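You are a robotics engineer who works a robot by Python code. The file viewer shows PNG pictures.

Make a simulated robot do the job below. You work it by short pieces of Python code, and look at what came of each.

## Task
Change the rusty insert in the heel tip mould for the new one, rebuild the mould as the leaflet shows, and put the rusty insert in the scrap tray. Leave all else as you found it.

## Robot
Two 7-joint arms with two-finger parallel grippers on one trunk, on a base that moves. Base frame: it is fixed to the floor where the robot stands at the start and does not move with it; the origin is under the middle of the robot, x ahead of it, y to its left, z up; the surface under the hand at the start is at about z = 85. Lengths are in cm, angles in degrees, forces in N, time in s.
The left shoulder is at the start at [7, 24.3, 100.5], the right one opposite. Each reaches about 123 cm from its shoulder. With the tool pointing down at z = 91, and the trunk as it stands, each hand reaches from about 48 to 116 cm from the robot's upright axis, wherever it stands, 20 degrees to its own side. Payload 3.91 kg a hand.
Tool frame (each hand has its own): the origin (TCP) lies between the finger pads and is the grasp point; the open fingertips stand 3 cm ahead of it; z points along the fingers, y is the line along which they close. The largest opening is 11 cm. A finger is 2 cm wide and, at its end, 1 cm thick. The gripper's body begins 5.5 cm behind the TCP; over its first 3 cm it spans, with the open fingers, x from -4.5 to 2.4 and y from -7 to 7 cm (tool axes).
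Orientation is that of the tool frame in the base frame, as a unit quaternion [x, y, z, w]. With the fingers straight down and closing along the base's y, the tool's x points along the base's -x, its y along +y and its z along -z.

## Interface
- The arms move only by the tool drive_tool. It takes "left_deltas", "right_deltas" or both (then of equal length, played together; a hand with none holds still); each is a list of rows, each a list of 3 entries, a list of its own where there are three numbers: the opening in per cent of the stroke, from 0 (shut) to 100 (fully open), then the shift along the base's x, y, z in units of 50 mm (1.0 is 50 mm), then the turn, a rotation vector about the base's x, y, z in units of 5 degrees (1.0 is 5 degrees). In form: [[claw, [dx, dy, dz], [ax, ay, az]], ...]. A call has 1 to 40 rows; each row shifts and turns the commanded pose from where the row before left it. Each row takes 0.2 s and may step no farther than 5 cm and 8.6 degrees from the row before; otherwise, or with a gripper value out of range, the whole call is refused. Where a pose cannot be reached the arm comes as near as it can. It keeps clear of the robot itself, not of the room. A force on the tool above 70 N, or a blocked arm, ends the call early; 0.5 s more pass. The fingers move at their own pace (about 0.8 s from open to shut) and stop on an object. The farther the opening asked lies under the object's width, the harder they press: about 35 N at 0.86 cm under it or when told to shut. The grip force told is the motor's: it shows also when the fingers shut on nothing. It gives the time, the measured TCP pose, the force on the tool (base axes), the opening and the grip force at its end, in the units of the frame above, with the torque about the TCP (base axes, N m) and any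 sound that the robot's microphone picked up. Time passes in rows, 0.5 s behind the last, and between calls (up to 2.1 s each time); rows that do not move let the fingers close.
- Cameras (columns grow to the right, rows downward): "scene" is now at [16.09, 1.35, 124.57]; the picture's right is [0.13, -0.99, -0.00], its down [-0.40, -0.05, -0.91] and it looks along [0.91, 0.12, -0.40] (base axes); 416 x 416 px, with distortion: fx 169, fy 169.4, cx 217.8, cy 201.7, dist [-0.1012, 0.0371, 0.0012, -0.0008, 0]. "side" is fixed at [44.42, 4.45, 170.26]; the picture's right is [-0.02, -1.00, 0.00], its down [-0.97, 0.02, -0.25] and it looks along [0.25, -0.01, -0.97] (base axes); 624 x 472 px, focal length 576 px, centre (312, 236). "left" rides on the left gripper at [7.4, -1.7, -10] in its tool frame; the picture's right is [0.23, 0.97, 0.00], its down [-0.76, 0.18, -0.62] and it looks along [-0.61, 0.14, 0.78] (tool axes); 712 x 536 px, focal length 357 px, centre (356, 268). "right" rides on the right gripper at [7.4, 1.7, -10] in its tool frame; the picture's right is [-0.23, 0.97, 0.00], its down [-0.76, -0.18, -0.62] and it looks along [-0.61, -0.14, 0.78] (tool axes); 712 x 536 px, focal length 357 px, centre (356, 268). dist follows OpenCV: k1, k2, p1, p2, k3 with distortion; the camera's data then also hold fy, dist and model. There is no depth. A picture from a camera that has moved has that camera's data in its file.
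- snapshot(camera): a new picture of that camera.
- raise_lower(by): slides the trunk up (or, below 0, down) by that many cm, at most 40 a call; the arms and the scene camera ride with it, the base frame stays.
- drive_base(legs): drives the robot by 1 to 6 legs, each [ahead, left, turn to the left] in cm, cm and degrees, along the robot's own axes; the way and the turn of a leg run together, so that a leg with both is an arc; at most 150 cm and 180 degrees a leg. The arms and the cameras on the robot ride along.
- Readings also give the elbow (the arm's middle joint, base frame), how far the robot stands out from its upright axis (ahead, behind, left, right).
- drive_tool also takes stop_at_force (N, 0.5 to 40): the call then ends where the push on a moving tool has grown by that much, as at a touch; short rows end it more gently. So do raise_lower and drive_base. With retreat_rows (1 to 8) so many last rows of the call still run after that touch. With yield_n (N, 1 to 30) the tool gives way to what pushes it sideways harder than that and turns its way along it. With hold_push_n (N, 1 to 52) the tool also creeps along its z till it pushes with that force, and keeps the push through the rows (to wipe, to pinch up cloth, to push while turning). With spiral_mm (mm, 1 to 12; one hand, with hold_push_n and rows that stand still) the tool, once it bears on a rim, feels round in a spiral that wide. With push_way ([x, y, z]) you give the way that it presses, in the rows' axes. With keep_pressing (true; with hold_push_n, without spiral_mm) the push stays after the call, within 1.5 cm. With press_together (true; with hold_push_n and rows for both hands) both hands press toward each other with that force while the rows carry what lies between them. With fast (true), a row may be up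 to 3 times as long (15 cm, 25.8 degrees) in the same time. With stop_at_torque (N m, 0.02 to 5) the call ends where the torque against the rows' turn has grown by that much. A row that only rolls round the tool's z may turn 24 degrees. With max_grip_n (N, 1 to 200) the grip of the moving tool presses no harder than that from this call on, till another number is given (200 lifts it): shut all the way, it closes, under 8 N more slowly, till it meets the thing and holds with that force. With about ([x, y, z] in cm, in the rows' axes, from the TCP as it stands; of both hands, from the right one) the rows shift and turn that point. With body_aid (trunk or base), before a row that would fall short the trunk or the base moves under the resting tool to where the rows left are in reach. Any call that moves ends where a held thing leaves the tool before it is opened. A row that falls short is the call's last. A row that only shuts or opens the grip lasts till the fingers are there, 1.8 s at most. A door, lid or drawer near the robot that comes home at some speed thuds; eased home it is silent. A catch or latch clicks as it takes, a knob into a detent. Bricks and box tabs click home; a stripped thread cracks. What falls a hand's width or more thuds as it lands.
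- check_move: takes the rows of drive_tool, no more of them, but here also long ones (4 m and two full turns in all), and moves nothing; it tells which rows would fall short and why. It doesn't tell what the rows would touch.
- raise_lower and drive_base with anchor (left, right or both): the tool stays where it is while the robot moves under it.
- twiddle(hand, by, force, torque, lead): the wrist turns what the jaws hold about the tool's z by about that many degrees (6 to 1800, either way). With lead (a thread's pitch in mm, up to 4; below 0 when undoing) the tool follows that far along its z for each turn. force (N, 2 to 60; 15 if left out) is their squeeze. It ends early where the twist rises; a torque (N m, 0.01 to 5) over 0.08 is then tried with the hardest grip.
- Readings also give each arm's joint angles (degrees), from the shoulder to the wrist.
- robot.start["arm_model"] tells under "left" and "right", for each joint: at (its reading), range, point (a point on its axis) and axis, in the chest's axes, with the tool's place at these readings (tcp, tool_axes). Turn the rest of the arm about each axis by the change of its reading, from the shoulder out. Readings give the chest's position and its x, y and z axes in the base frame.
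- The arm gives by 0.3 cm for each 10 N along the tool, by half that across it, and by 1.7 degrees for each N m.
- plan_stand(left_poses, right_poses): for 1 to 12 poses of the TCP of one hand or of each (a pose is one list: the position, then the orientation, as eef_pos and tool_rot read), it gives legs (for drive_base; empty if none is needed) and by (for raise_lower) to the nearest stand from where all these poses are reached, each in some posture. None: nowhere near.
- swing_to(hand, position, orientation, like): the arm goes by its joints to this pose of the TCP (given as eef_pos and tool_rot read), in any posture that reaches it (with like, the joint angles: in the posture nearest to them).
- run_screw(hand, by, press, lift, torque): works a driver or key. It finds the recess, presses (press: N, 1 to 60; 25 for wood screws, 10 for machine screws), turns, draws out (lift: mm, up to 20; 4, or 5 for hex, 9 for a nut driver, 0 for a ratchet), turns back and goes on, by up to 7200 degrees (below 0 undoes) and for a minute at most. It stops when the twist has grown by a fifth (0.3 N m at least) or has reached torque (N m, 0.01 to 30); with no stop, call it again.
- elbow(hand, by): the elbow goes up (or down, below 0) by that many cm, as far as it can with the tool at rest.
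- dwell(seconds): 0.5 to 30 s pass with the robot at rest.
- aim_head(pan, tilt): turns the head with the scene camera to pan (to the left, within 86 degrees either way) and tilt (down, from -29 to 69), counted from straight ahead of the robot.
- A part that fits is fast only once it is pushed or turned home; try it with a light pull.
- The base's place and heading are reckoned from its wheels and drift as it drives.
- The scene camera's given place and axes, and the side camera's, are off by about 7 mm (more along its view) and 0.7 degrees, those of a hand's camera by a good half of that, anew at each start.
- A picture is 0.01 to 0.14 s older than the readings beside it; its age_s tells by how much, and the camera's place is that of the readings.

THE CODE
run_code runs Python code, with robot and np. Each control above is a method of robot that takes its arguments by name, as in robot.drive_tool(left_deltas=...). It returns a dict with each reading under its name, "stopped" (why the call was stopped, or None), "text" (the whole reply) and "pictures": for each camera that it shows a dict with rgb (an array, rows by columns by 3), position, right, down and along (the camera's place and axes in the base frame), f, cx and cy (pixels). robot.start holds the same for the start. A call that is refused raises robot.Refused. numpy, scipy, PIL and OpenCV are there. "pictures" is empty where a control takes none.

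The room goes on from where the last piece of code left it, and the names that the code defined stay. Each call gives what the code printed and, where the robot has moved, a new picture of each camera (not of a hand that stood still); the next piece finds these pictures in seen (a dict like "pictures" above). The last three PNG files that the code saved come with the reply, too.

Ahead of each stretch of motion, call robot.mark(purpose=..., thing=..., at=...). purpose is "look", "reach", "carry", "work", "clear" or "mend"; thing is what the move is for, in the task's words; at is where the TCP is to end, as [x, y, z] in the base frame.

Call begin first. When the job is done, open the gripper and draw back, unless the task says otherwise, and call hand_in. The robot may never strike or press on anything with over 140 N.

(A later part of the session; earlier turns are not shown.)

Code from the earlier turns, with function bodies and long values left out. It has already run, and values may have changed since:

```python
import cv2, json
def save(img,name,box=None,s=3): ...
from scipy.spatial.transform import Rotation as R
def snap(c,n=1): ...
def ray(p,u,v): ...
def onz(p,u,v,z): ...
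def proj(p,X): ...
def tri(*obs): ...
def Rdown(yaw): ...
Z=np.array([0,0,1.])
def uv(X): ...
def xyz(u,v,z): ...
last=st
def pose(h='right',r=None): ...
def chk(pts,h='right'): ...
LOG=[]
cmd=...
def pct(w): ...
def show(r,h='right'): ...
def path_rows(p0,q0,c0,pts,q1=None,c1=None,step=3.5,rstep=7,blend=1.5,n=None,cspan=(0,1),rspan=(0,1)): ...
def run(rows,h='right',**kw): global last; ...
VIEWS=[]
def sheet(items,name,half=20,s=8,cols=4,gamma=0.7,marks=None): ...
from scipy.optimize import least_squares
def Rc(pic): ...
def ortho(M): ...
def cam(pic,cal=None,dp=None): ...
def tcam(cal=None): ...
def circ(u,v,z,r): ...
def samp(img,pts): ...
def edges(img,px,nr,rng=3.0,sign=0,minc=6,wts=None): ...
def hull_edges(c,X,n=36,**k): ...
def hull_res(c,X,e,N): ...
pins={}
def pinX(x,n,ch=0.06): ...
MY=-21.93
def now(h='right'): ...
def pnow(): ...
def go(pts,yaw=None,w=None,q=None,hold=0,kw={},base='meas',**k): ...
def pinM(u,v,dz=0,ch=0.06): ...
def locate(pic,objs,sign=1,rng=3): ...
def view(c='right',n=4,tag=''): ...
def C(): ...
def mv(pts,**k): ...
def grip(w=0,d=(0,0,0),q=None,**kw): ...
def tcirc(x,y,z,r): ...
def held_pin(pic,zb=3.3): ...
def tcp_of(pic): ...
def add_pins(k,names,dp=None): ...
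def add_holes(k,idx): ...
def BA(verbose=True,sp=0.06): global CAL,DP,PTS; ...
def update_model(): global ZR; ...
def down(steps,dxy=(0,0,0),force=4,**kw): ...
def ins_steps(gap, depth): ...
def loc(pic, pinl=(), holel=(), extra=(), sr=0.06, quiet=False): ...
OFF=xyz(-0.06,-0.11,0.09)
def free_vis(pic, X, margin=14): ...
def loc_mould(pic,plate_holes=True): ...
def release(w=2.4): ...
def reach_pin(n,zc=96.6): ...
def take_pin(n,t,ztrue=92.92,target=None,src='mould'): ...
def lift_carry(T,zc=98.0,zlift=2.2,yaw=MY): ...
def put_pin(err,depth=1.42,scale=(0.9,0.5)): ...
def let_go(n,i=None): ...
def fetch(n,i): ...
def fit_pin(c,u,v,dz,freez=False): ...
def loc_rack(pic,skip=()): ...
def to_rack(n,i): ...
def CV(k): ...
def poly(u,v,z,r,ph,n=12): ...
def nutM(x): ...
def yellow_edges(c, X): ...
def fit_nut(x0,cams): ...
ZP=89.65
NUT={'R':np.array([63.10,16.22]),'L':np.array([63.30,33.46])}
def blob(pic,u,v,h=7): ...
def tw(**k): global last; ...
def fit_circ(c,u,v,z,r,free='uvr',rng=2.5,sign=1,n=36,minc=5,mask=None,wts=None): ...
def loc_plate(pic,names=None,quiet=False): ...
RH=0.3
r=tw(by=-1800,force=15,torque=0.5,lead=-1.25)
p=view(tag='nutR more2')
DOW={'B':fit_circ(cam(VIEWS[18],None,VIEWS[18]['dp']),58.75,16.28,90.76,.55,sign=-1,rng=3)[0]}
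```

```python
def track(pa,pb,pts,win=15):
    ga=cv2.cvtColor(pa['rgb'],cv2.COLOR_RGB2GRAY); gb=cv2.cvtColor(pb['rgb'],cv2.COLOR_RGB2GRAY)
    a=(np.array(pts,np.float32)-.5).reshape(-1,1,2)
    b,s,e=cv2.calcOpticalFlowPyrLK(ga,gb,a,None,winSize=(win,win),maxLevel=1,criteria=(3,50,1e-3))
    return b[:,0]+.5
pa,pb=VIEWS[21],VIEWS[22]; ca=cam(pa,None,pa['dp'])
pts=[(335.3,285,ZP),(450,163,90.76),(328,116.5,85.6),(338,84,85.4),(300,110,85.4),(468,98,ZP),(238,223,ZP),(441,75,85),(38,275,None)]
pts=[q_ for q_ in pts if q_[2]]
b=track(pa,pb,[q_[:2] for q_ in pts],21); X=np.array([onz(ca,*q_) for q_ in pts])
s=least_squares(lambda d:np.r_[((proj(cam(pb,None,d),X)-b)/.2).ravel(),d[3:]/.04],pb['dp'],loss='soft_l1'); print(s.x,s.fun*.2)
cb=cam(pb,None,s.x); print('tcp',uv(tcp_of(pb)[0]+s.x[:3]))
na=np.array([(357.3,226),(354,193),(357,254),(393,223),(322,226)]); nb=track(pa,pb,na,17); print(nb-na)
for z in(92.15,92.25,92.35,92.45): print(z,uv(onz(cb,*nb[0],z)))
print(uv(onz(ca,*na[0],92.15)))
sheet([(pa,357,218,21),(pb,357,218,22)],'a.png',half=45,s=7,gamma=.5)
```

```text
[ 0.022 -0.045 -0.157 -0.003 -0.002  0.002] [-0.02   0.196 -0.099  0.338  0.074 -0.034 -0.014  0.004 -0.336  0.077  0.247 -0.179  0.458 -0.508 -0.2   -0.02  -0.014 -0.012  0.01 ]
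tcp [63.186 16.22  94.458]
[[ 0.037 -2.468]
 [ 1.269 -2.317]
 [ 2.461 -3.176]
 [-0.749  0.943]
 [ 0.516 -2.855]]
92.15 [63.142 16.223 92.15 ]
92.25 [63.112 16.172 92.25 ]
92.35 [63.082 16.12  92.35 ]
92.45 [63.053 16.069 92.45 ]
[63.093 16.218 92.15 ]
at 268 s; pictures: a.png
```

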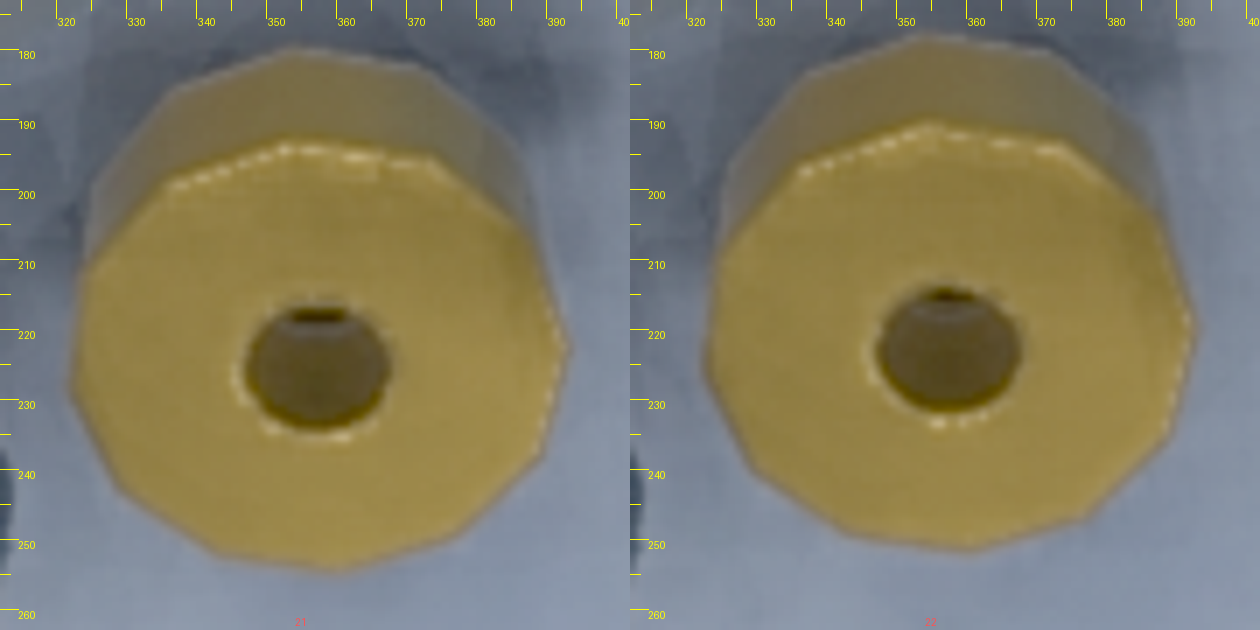

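```python
t=tcp_of(pb)[0]+s.x[:3]
print('edge',uv(onz(cb,590,100,85)),uv(onz(cb,612,250,85)))
d=xyz(*NUT['R'],94.22)-t; print(uv(d))
robot.mark(purpose='carry',thing='right nut to the bench',at=list(xyz(66,9,89.3)))
r=grip(0,d=d,q=Rdown(51.2),max_grip_n=25)
r=down([-0.2]*3+[-0.4]*3,force=8)
p=view(tag='nutR lifted'); save(p['rgb'],'a.png',(200,30,660,330),3)
```

```text
edge [51.156 19.71  85.   ] [51.456 30.558 85.   ]
[-0.106  0.    -0.238]
t=269.9 stop=None uv=[63.072 16.297 94.51 ] rpy=[-0.207  0.099 51.079] w=2.72 g=20.3 F=[0.2, -1.9, 1.3] T=[-0.03, 0.0, -0.01] 
t=271.6 stop=None uv=[62.951 16.25  96.19 ] rpy=[-0.157  0.202 51.079] w=2.72 g=20.6 F=[0.3, -0.7, -0.6] T=[-0.03, 0.03, -0.02] 
  now [62.926 16.248 96.227] [-0.192  0.07  51.087]  cmd [63.104 16.364 96.087] [ 0.   0.  51.2]
at 272 s; pictures: scene, right, side, a.png
```

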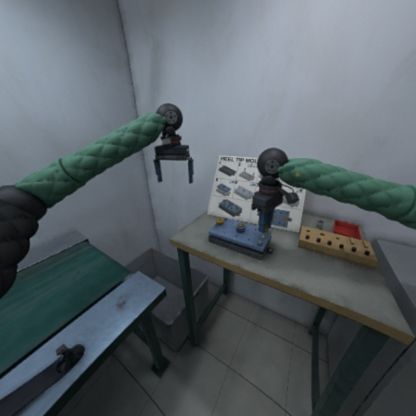

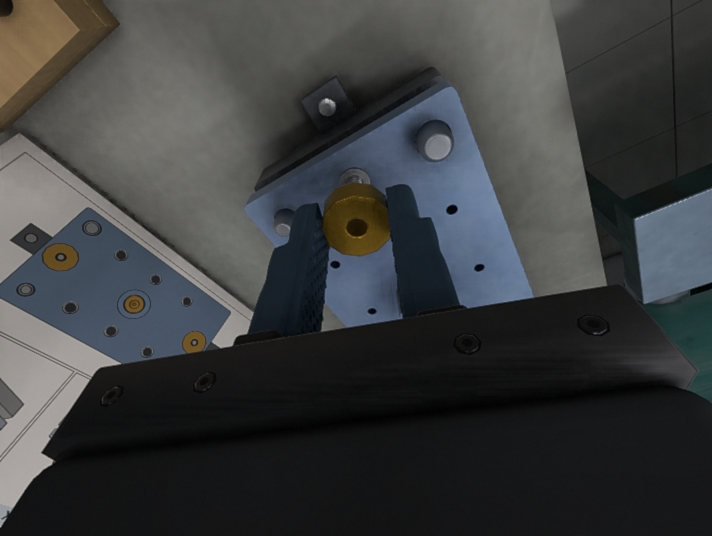

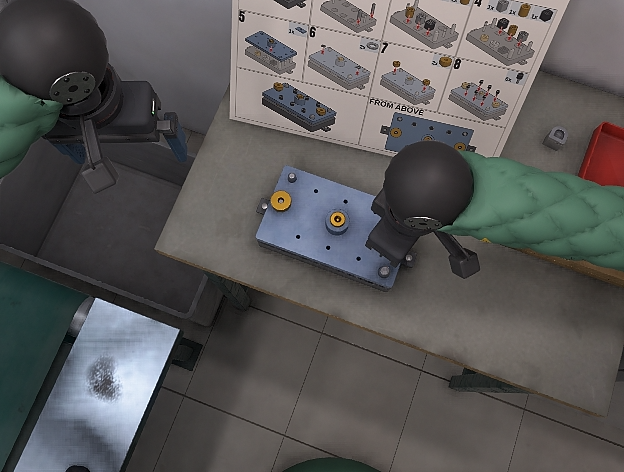

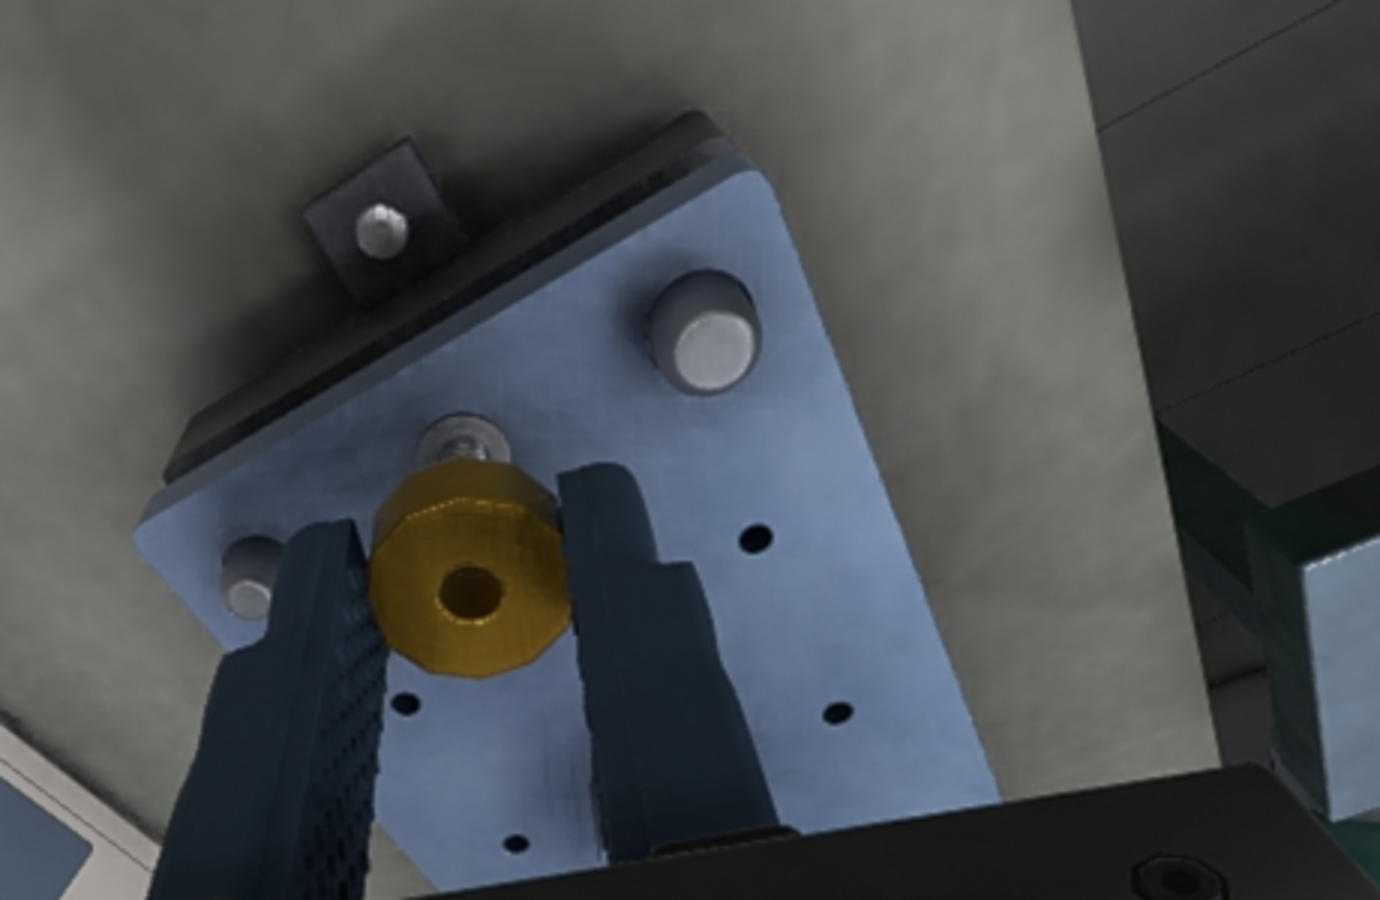

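```python
t,q=loc_plate(p,['NR','NM','FM']); vnl=p
c=cam(p,None,p['dp'])
hn=onz(c,356.7,228,t[2]-2.25); print('nut in tool',q.inv().apply(hn-t))
PARK={'R':np.array([66.2,8.8]),'L':np.array([59.2,8.8])}
T=xyz(*PARK['R'],89.9)-OFF; c0_=C()
r=mv([c0_+Z*0.8,[T[0],T[1],c0_[2]+.8],T],yaw=MY,blend=2.0,rspan=(0,0.85))
r=down([0.3,0.2]+[0.15]*6,force=3)
p=view(tag='nutR down'); save(p['rgb'],'a.png',(200,30,660,330),3)
```

```text
using holes ['NR', 'NM', 'FM'] 0 pins
  seen tcp [62.947 16.173 96.22 ] dp [-0.019 -0.074  0.011  0.004 -0.004  0.008] true-cmd [-0.156 -0.19   0.133] rms 0.55
nut in tool [-0.18  -0.027  2.25 ]
t=276.3 stop=None uv=[66.134  8.84  89.92 ] rpy=[ -0.268   0.182 -21.676] w=2.72 g=20.2 F=[-1.0, 0.0, -0.6] T=[0.02, -0.04, -0.04] 
  now [66.187  8.722 89.952] [ -0.17    0.1   -21.824]  cmd [66.26  8.91 89.81] [  0.     0.   -21.93]
t=278.4 stop=stopped in row 8 (right hand): the force on the tool changed by as much as was asked; the commanded pose now lies on the row's line, as far along as the tool got uv=[66.246  8.938 88.9  ] rpy=[ -0.268   0.182 -21.676] w=2.72 g=20.4 F=[0.2, -0.3, 1.1] T=[0.01, 0.0, -0.01] 
  now [66.243  8.779 88.871] [ -0.301   0.059 -21.764]  cmd [66.246  8.938 88.9  ] [ -0.268   0.182 -21.676]
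at 278 s; pictures: scene, right, side, a.png
```

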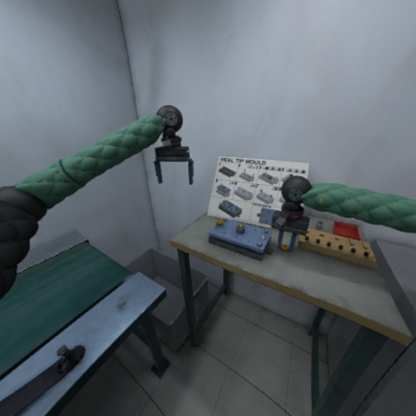

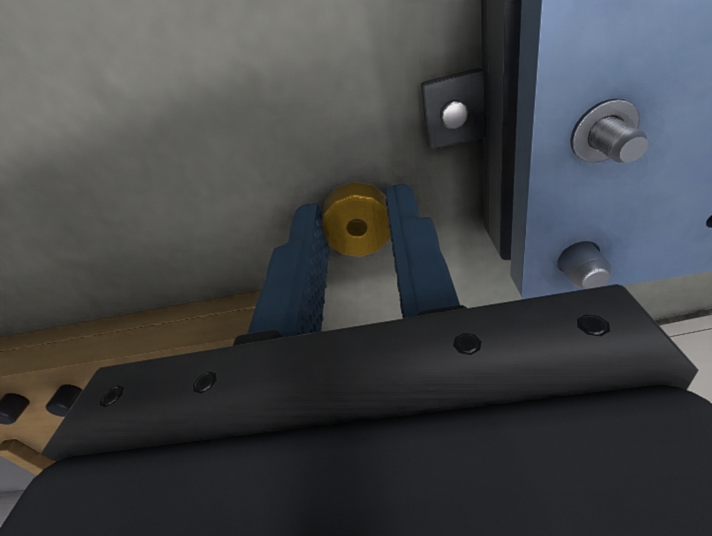

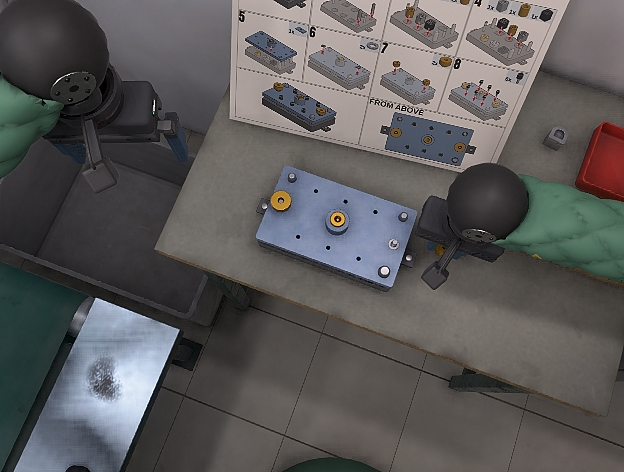

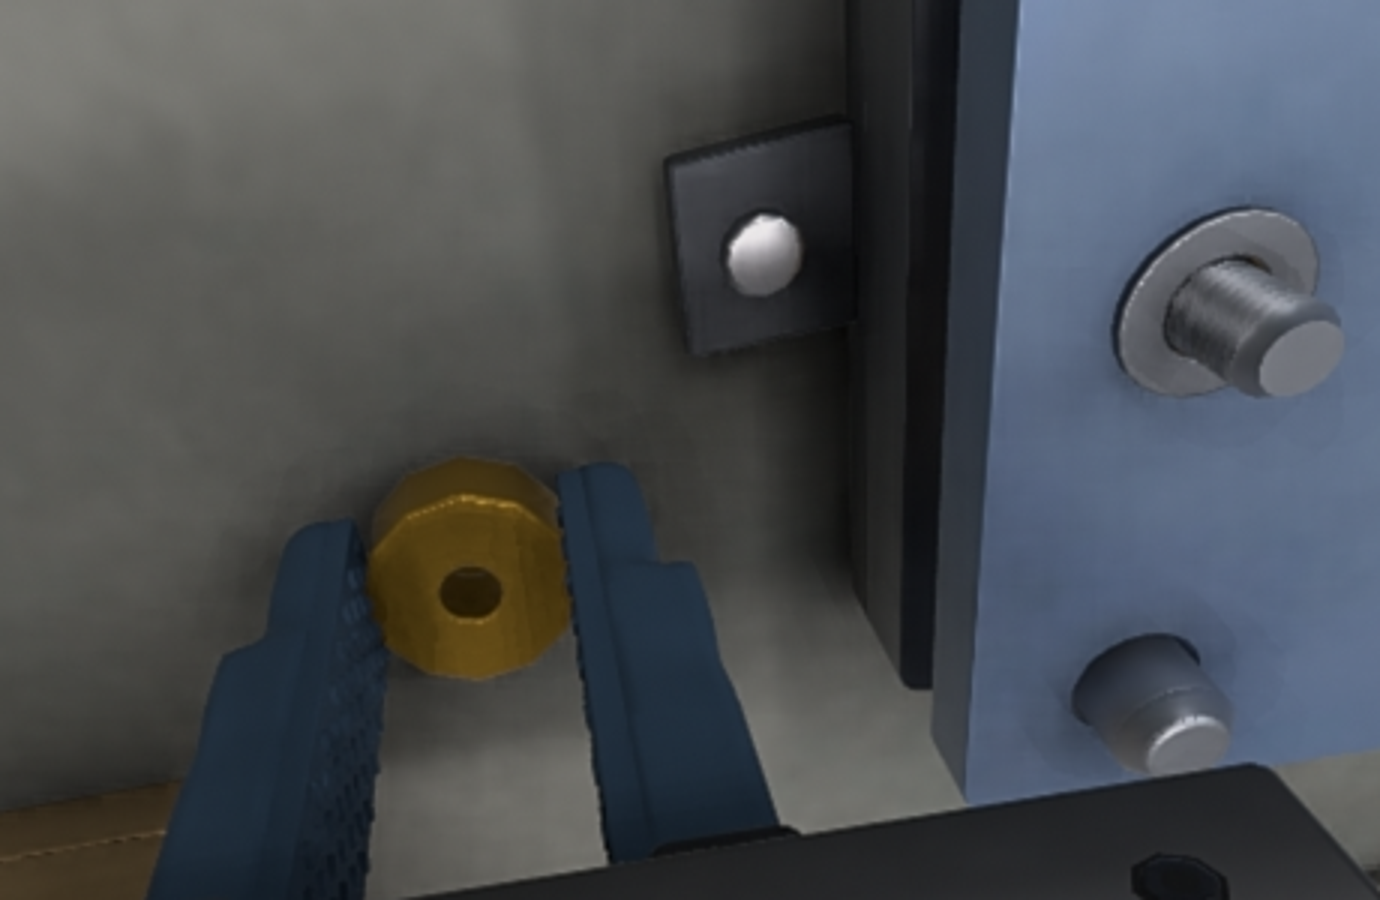

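```python
vRdown=p
cmd['right'][0]=xyz(66.26,8.91,88.80); cmd['right'][1]=Rdown(MY)
def run(rows,h='right',left=None,**kw):
    global last
    c=cmd[h]; path=[c[0].copy()]; qs=[c[1]]
    for row in rows: path.append(path[-1]+np.array(row[1])*5); qs.append(R.from_rotvec(np.array(row[2])*5,degrees=True)*qs[-1])
    a={h+'_deltas':rows}
    if left is not None: a['left_deltas']=left
    r=robot.drive_tool(**a,**kw); last=r; LOG.append(r)
    c[0],c[1],c[2]=path[-1],qs[-1],rows[-1][0]
    if kw.get('hold_push_n') or kw.get('yield_n'):
        t,q=now(); c[0]=0.5*(t+pose()[0])-OFF
    elif r['stopped']:
        t,q=now(); m=0.5*(t+pose()[0])-OFF
        import re; k=re.search(r'row (\d+)',r['stopped']); k=int(k.group(1)) if k else len(rows)
        D=np.concatenate([np.linspace(a_,b_,20) for a_,b_ in zip(path[:k],path[1:k+1])]); j=np.argmin(np.linalg.norm(D-m,axis=1))
        c[0]=D[j]; c[1]=qs[min(k,j//20+1)]; c[2]=rows[k-1][0]
    show(r,h); return r
print(robot.check_move(left_deltas=[[100,[0,2,0],[0,0,0]]])['text'])
# phase of the left nut's corners
c=CV(15); vs=np.array([(441,58.5),(465,59.5),(482,74),(489,96),(484,119),(470,139),(449,150),(426,150),(408,137),(401,116),(403,94),(417,72)])
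W=np.array([uv(onz(c,*v,91.66)) for v in vs]); d=W-W.mean(0); print(W.mean(0),np.degrees(np.arctan2(d[:,1],d[:,0]))%30)
```

```text
every row is in reach
[63.248 33.43  91.66 ] [28.725 28.849 29.428 29.669  0.939  1.308  1.04  29.132 27.12  27.102 29.986  0.41 ]
at 278 s; pictures: scene, side
```

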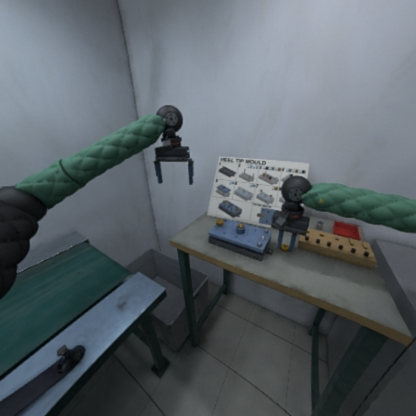

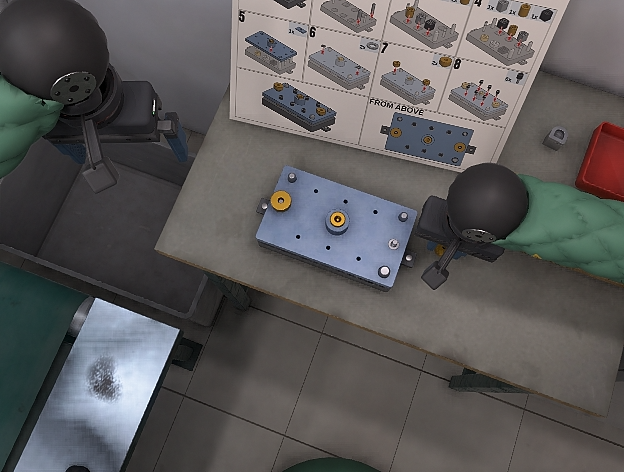

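```python
robot.mark(purpose='clear',thing='right nut on the bench',at=list(C()+Z*5))
release(4.2)
T=xyz(*NUT['L'],93.72)-OFF
robot.mark(purpose='reach',thing='left nut of the mould',at=list(T))
c=C(); rows=path_rows(c,cmd['right'][1],cmd['right'][2],[[c[0],c[1],97],[T[0],T[1],97],T+Z*1.3],Rdown(-36.9),None,blend=2.2,rspan=(0.25,0.9))
lrows=path_rows([0,0,0],Rdown(0),100,[[0,10,0]],n=len(rows))
r=run(rows,left=lrows); pnow(); print(r['left_eef_pos'])
p=view(tag='over nutL'); t,q=loc_plate(p)
c=cam(p,None,p['dp']); print(fit_circ(c,*NUT['L'],91.69,.42,free='uvr',rng=3))
save(p['rgb'],'a.png',(100,30,560,330),3)
```

```text
t=278.9 stop=None uv=[66.075  8.935 88.89 ] rpy=[ -0.381   0.16  -21.676] w=4.23 g=0.0 F=[-0.6, -0.5, 0.2] T=[-0.02, 0.02, 0.03] {'left_mean force': [0.17, -0.04, -0.01], 'right_mean force': [-0.18, 0.03, 0.88]}
t=282.9 stop=None uv=[63.277 33.562 95.03 ] rpy=[ -0.326  -0.108 -36.725] w=4.23 g=0.1 F=[1.0, -0.1, -0.4] T=[0.02, 0.01, 0.03] 
  now [63.188 33.513 94.847] [ -0.286  -0.065 -36.648]  cmd [63.33 33.56 94.93] [  0.    0.  -36.9]
[72.29, 34.99, 109.09]
  using holes ['NR', 'NM', 'NL', 'FL'] 0 pins
  seen tcp [63.235 33.521 95.015] dp [-0.003 -0.016  0.076  0.002 -0.007 -0.073] true-cmd [-0.095 -0.039  0.085] rms 0.38
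(array([63.277, 33.415, 91.69 ,  0.425]), np.float64(0.1370214916939423), 36)
at 283 s; pictures: scene, right, left, side, a.png
```

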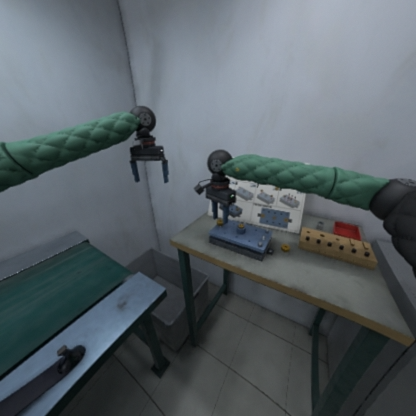

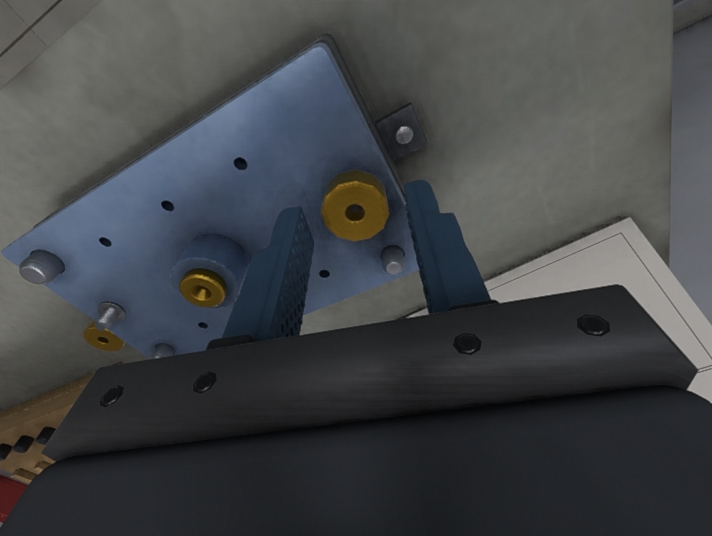

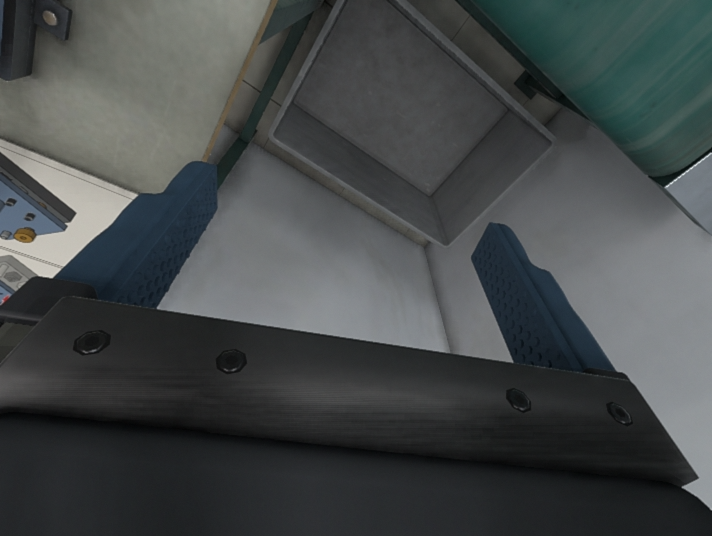

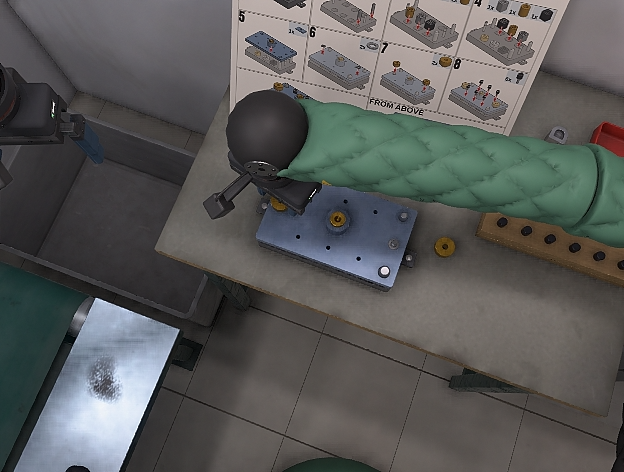

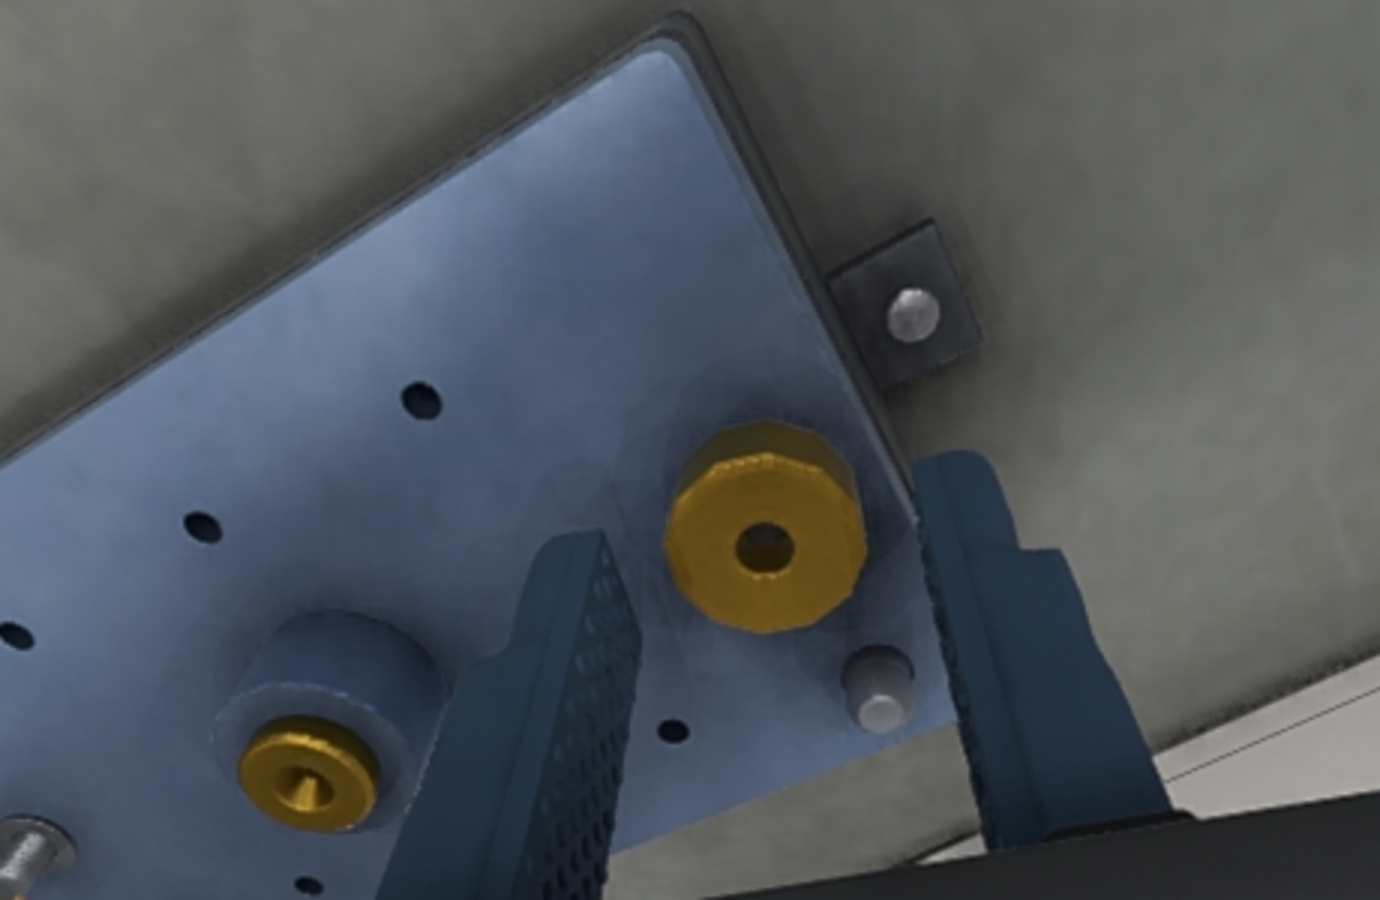

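```python
NUT['L']=np.array([63.27,33.425])
off=0.7*(t-C())+0.3*OFF
d=xyz(*NUT['L'],93.72)-off-C(); cc=cmd['right'][2]
r=run([[cc,list(d*.6/5),[0,0,0]],[cc,list(d*.4/5),[0,0,0]],[0,[0,0,0],[0,0,0]]],max_grip_n=200)
robot.mark(purpose='work',thing='undo the left nut',at=list(C()))
r=tw(by=-1500,force=20,torque=1.5,lead=-1.25)
p=view(tag='nutL 1'); save(p['rgb'],'a.png',(150,30,610,330),3)
```

```text
t=284.1 stop=None uv=[63.158 33.398 93.87 ] rpy=[ -0.254   0.037 -36.725] w=2.79 g=35.0 F=[1.0, 1.5, -0.3] T=[0.0, 0.01, -0.02] 
t=353.1 stop=None uv=[63.171 33.284 94.16 ] rpy=[ 0.214 -0.083 42.453] w=4.31 g=0.1 F=[0.3, 0.2, 0.5] T=[0.0, -0.01, -0.02] {'left_mean force': [0.01, -0.19, 0.02], 'right_mean force': [-0.19, 0.31, 0.36]}
['right_mean force: [-0.19, 0.31, 0.36]', 'right_joint angles: [89.7, 20.5, -76.7, 101.6, -88.0, 102.6, -141.3]', 'fingers rolled: -980.0', 'strokes: 6']
  now [63.108 33.422 94.221] [ 0.193 -0.055 42.461]  cmd [63.199 33.463 94.101] [ 0.193 -0.055 42.461]
at 353 s; pictures: scene, right, side, a.png
```

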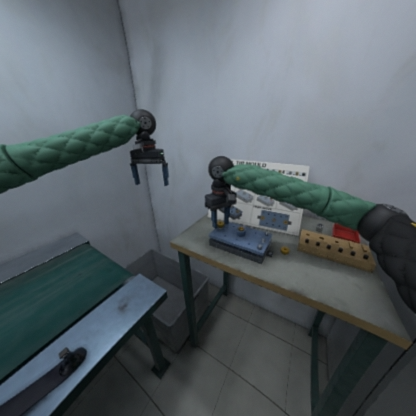

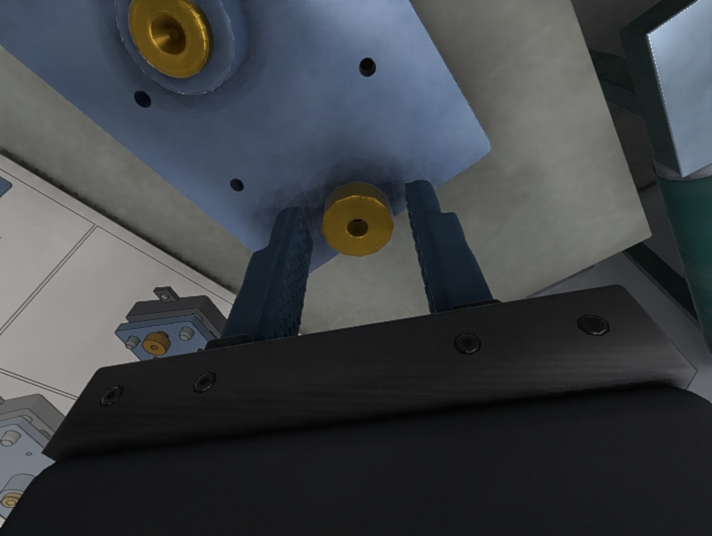

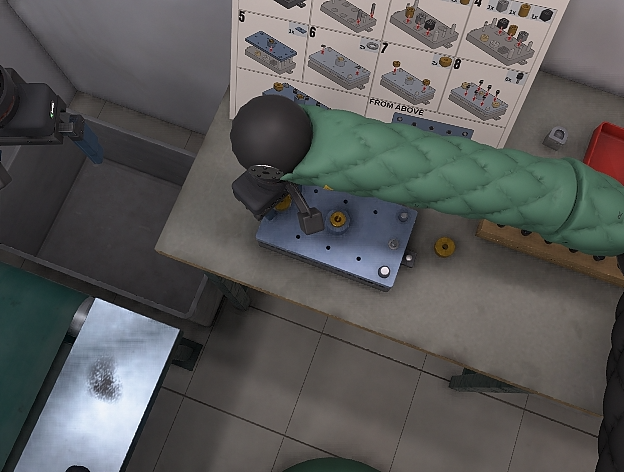

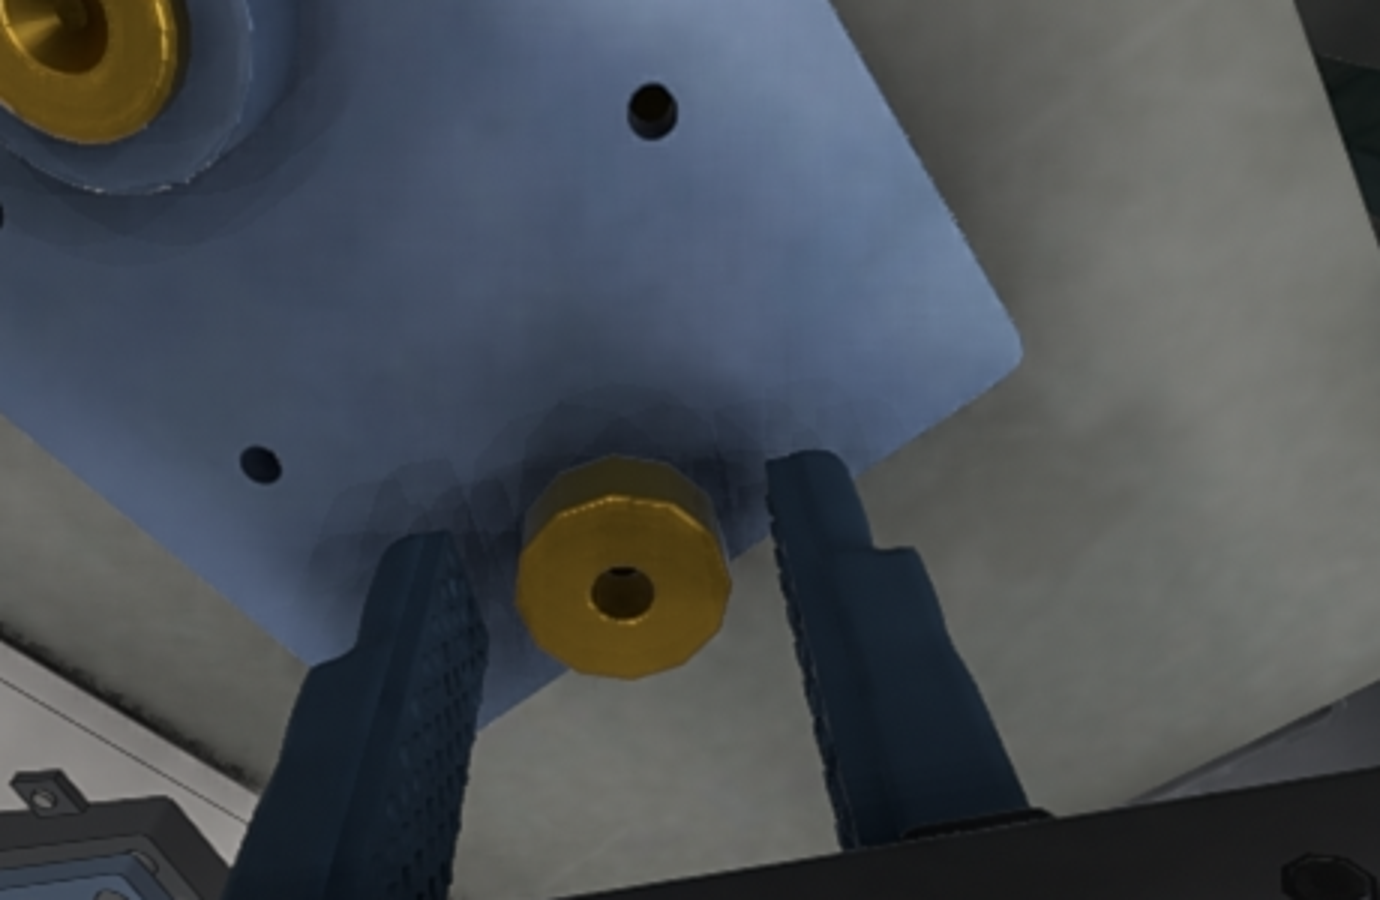

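```python
print(r['right_elbow'],r['chest position'],r['left_eef_pos'],r['trunk travel left (down, up)'])
t,q=loc_plate(p); c=cam(p,None,p['dp']); print(fit_circ(c,*NUT['L'],92.0,.42,free='zur',rng=3))
r=tw(by=-540,force=15,torque=0.5,lead=-1.25)
print(r['right_elbow'],r['chest position'])
p=view(tag='nutL 2'); t,q=loc_plate(p); c=cam(p,None,p['dp']); save(p['rgb'],'a.png',(150,30,610,330),3)
```

```text
[58.79, -40.03, 102.6] [0.98, 0.28, 101.8] [72.26, 35.02, 109.11] [-45.9, 48.1]
  using holes ['NL', 'FL', 'FM'] 0 pins
  seen tcp [63.28  33.338 94.078] dp [ 0.125 -0.066 -0.113  0.005 -0.004 -0.005] true-cmd [ 0.08  -0.126 -0.023] rms 0.45
(array([63.273, 33.425, 92.017,  0.427]), np.float64(0.11153314952506704), 36)
t=397.9 stop=None uv=[63.362 33.563 94.48 ] rpy=[ 0.084  0.213 42.922] w=4.25 g=0.0 F=[0.2, 0.4, 0.3] T=[-0.02, -0.02, -0.01] {'left_mean force': [-0.16, -0.06, 0.2], 'right_mean force': [-0.41, 0.01, -0.14]}
['right_mean force: [-0.41, 0.01, -0.14]', 'right_joint angles: [92.7, 20.9, -80.1, 101.3, -85.6, 100.0, -142.0]', 'fingers rolled: -540.0', 'strokes: 4']
  now [63.161 33.573 94.529] [ 0.079  0.219 42.973]  cmd [63.322 33.678 94.415] [ 0.079  0.219 42.973]
[58.61, -40.23, 105.4] [0.98, 0.38, 102.06]
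  using holes ['NL', 'FL', 'FM'] 0 pins
  seen tcp [63.31  33.424 94.465] dp [-0.007 -0.152 -0.04   0.005 -0.004 -0.004] true-cmd [-0.011 -0.254  0.05 ] rms 0.38
at 398 s; pictures: scene, right, side, a.png
```

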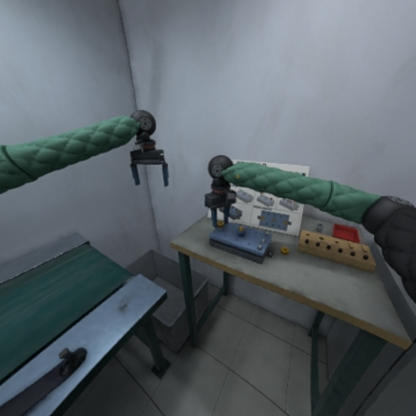

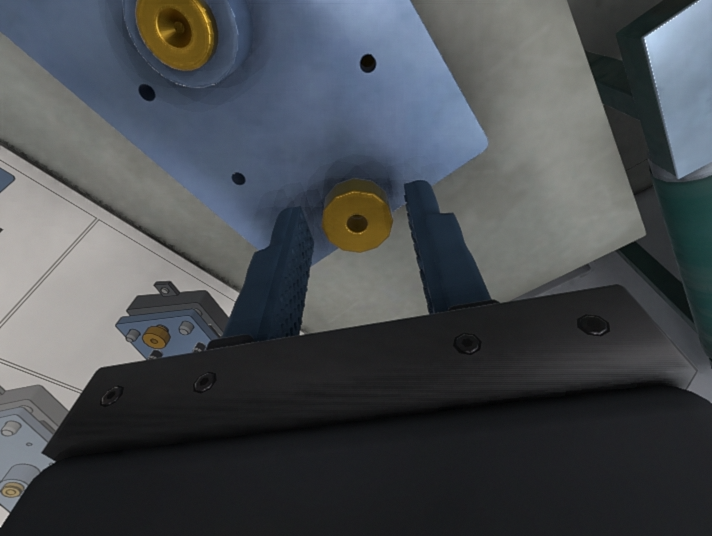

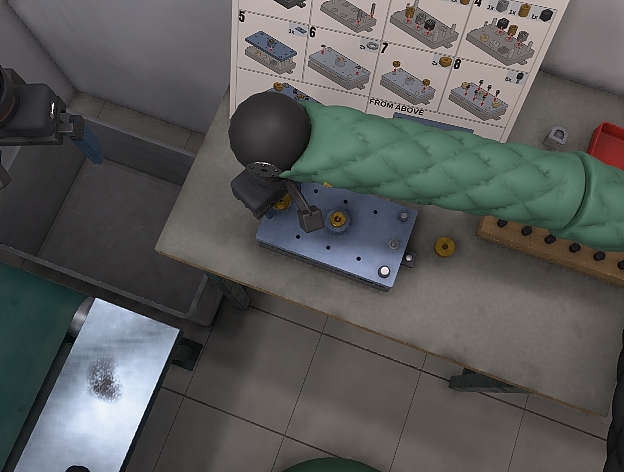

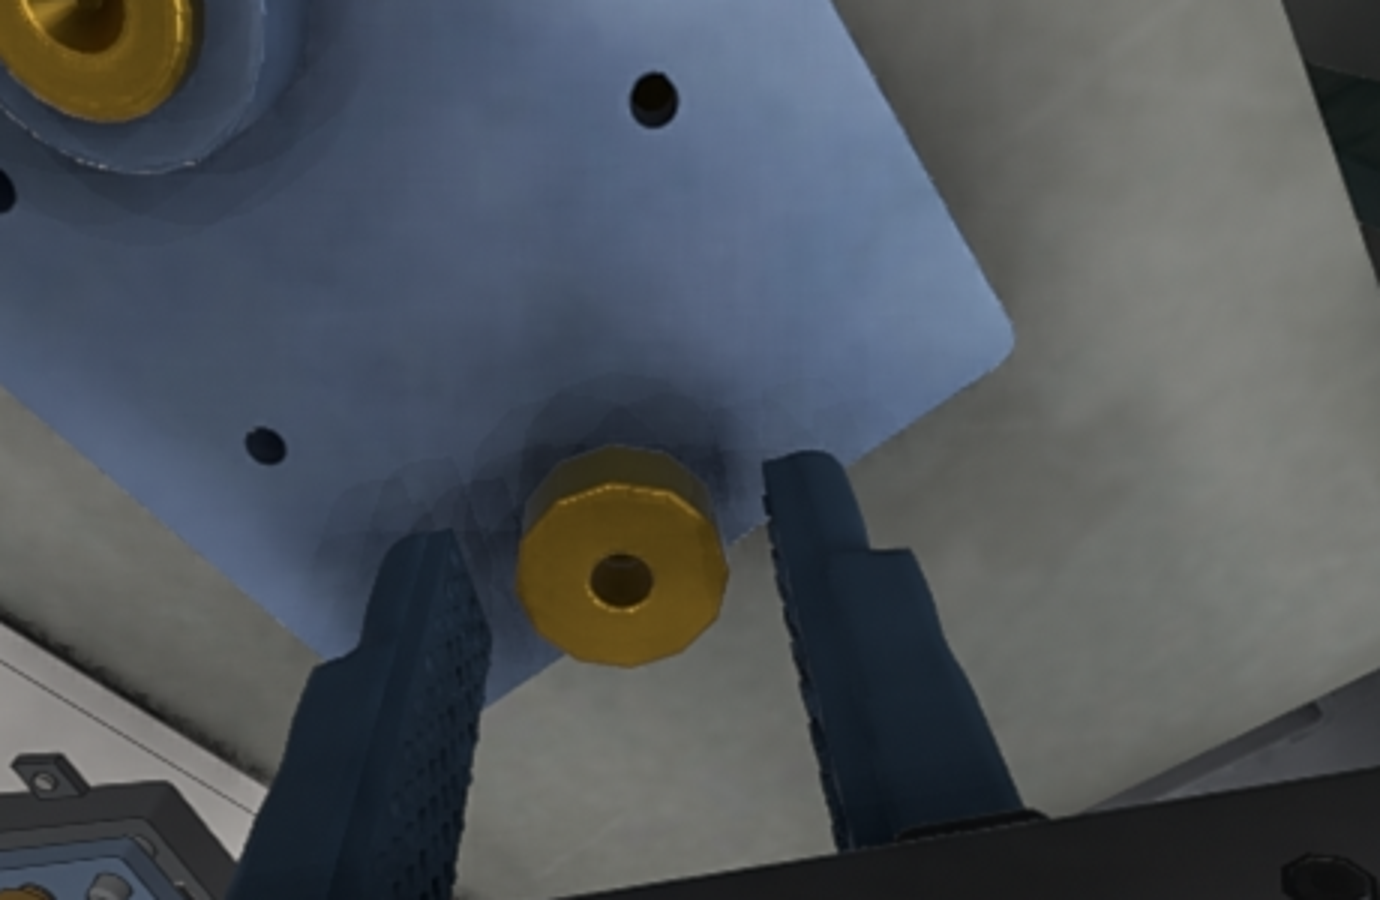

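```python
print(fit_circ(c,*NUT['L'],92.15,.42,free='zur',rng=3))
d=xyz(*NUT['L'],94.25)-t; print(uv(d))
robot.mark(purpose='carry',thing='left nut to the bench',at=list(xyz(*PARK['L'],88.9)))
r=grip(0,d=d,q=Rdown(42.9),max_grip_n=25)
r=down([-0.15]*4+[-0.4]*3,force=8)
p=view(tag='nutL lifted'); save(p['rgb'],'a.png',(150,30,610,330),3)
```

```text
(array([63.261, 33.425, 92.218,  0.428]), np.float64(0.09468289366230154), 36)
[-0.04   0.001 -0.215]
t=399.5 stop=None uv=[63.177 33.459 94.15 ] rpy=[ 0.255  0.022 43.071] w=2.73 g=20.9 F=[-0.5, -0.9, 1.3] T=[-0.05, 0.01, 0.03] 
t=401.4 stop=None uv=[63.195 33.551 96.01 ] rpy=[ 0.255  0.022 43.071] w=2.73 g=21.1 F=[0.1, -1.1, -0.7] T=[0.0, -0.03, -0.02] 
  now [63.229 33.582 96.065] [ 0.173 -0.305 42.966]  cmd [63.281 33.679 96.   ] [ 0.   0.  42.9]
at 401 s; pictures: scene, right, side, a.png
```

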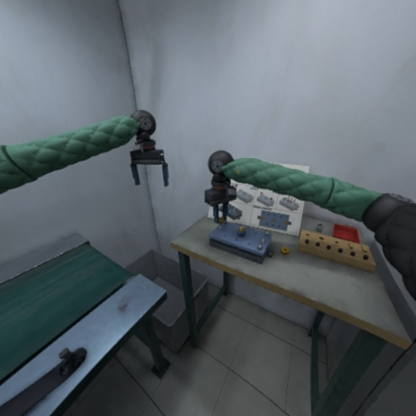

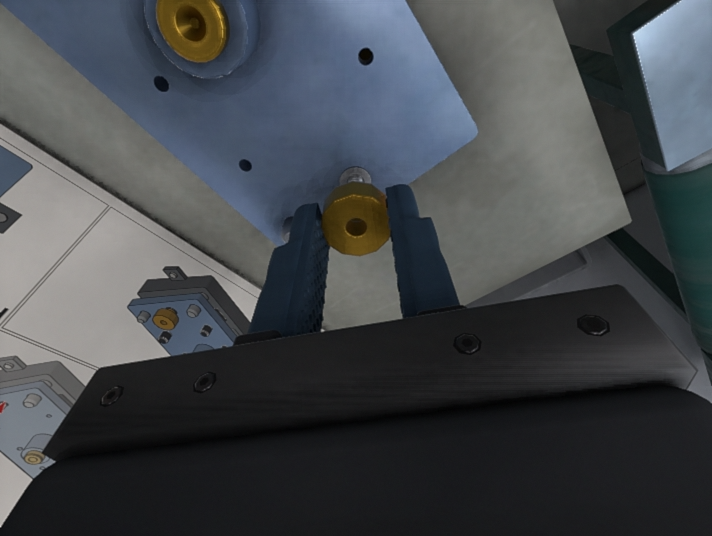

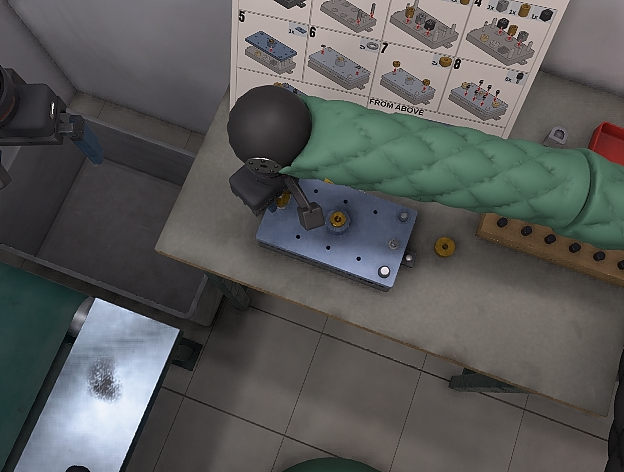

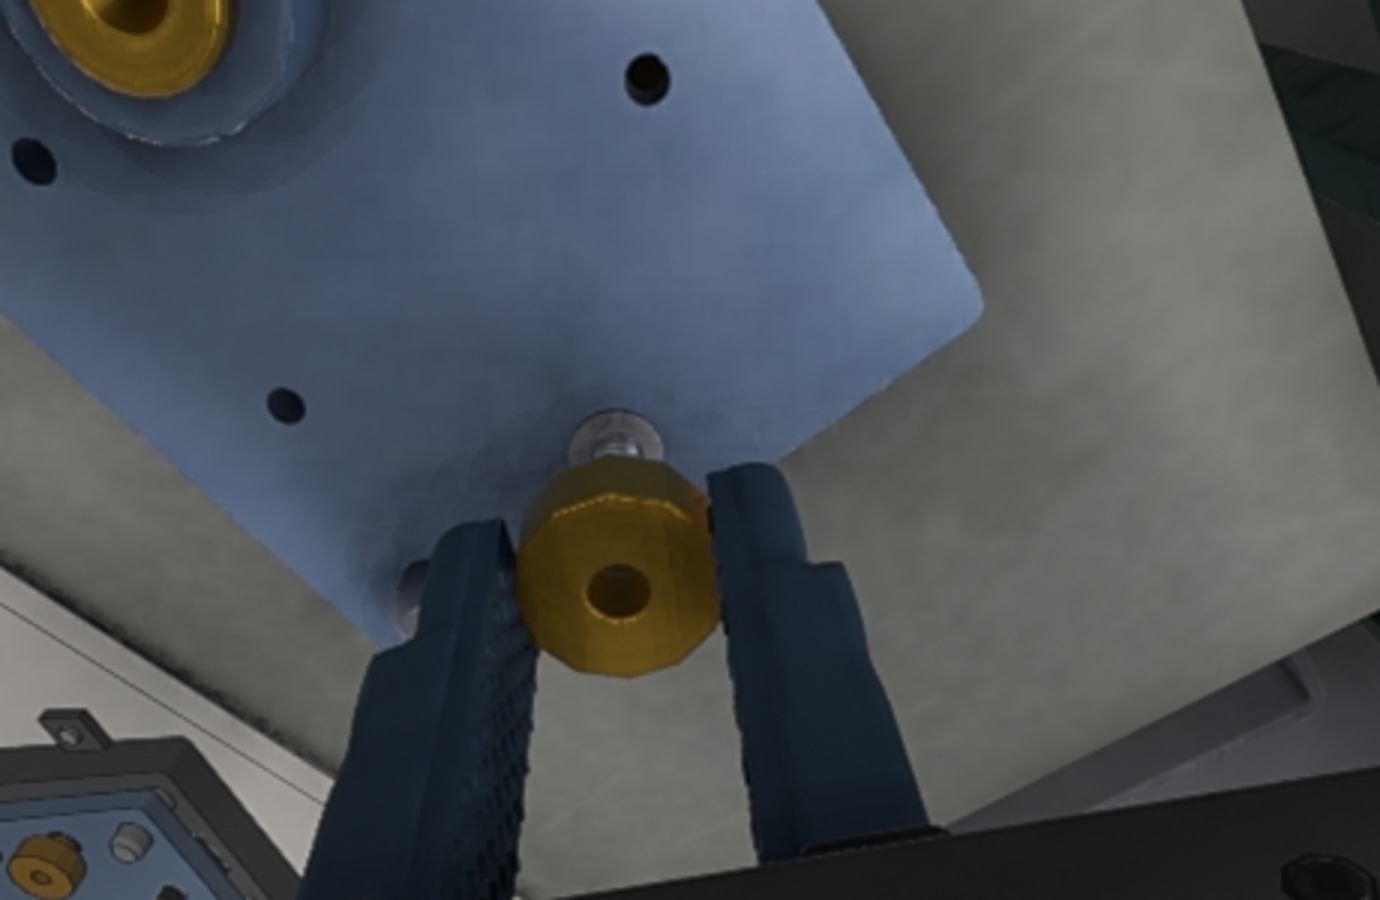

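```python
loc_plate(p)
T=xyz(*PARK['L'],89.5)-OFF; c0_=C()
r=mv([[c0_[0],c0_[1],97.8],[T[0],T[1],97.8],T],yaw=MY,blend=2.0,rspan=(0,0.8))
r=down([0.2]+[0.12]*6,force=3)
p=view(tag='nutL down'); vLdown=p; save(p['rgb'],'a.png',(250,80,712,380),3)
```

```text
using holes ['NL', 'FL', 'FM'] 0 pins
  seen tcp [63.277 33.423 95.992] dp [ 0.008 -0.157 -0.045  0.001 -0.002 -0.004] true-cmd [-0.004 -0.256 -0.008] rms 0.33
t=405.1 stop=None uv=[59.074  8.63  89.46 ] rpy=[ -0.113  -0.021 -21.317] w=2.73 g=20.5 F=[-0.5, -0.7, -0.5] T=[0.01, 0.02, 0.01] 
  now [59.227  8.482 89.468] [ -0.069  -0.12  -21.43 ]  cmd [59.26  8.91 89.41] [  0.     0.   -21.93]
t=407.1 stop=stopped in row 7 (right hand): the force on the tool changed by as much as was asked; the commanded pose now lies on the row's line, as far along as the tool got uv=[59.224  8.603 88.81 ] rpy=[  0.      0.    -21.317] w=2.73 g=20.8 F=[-0.1, 0.5, 1.0] T=[0.02, 0.02, 0.0] 
  now [59.281  8.588 88.876] [ -0.024   0.037 -21.41 ]  cmd [59.26   8.91  88.755] [  0.     0.   -21.93]
at 407 s; pictures: scene, right, side, a.png
```

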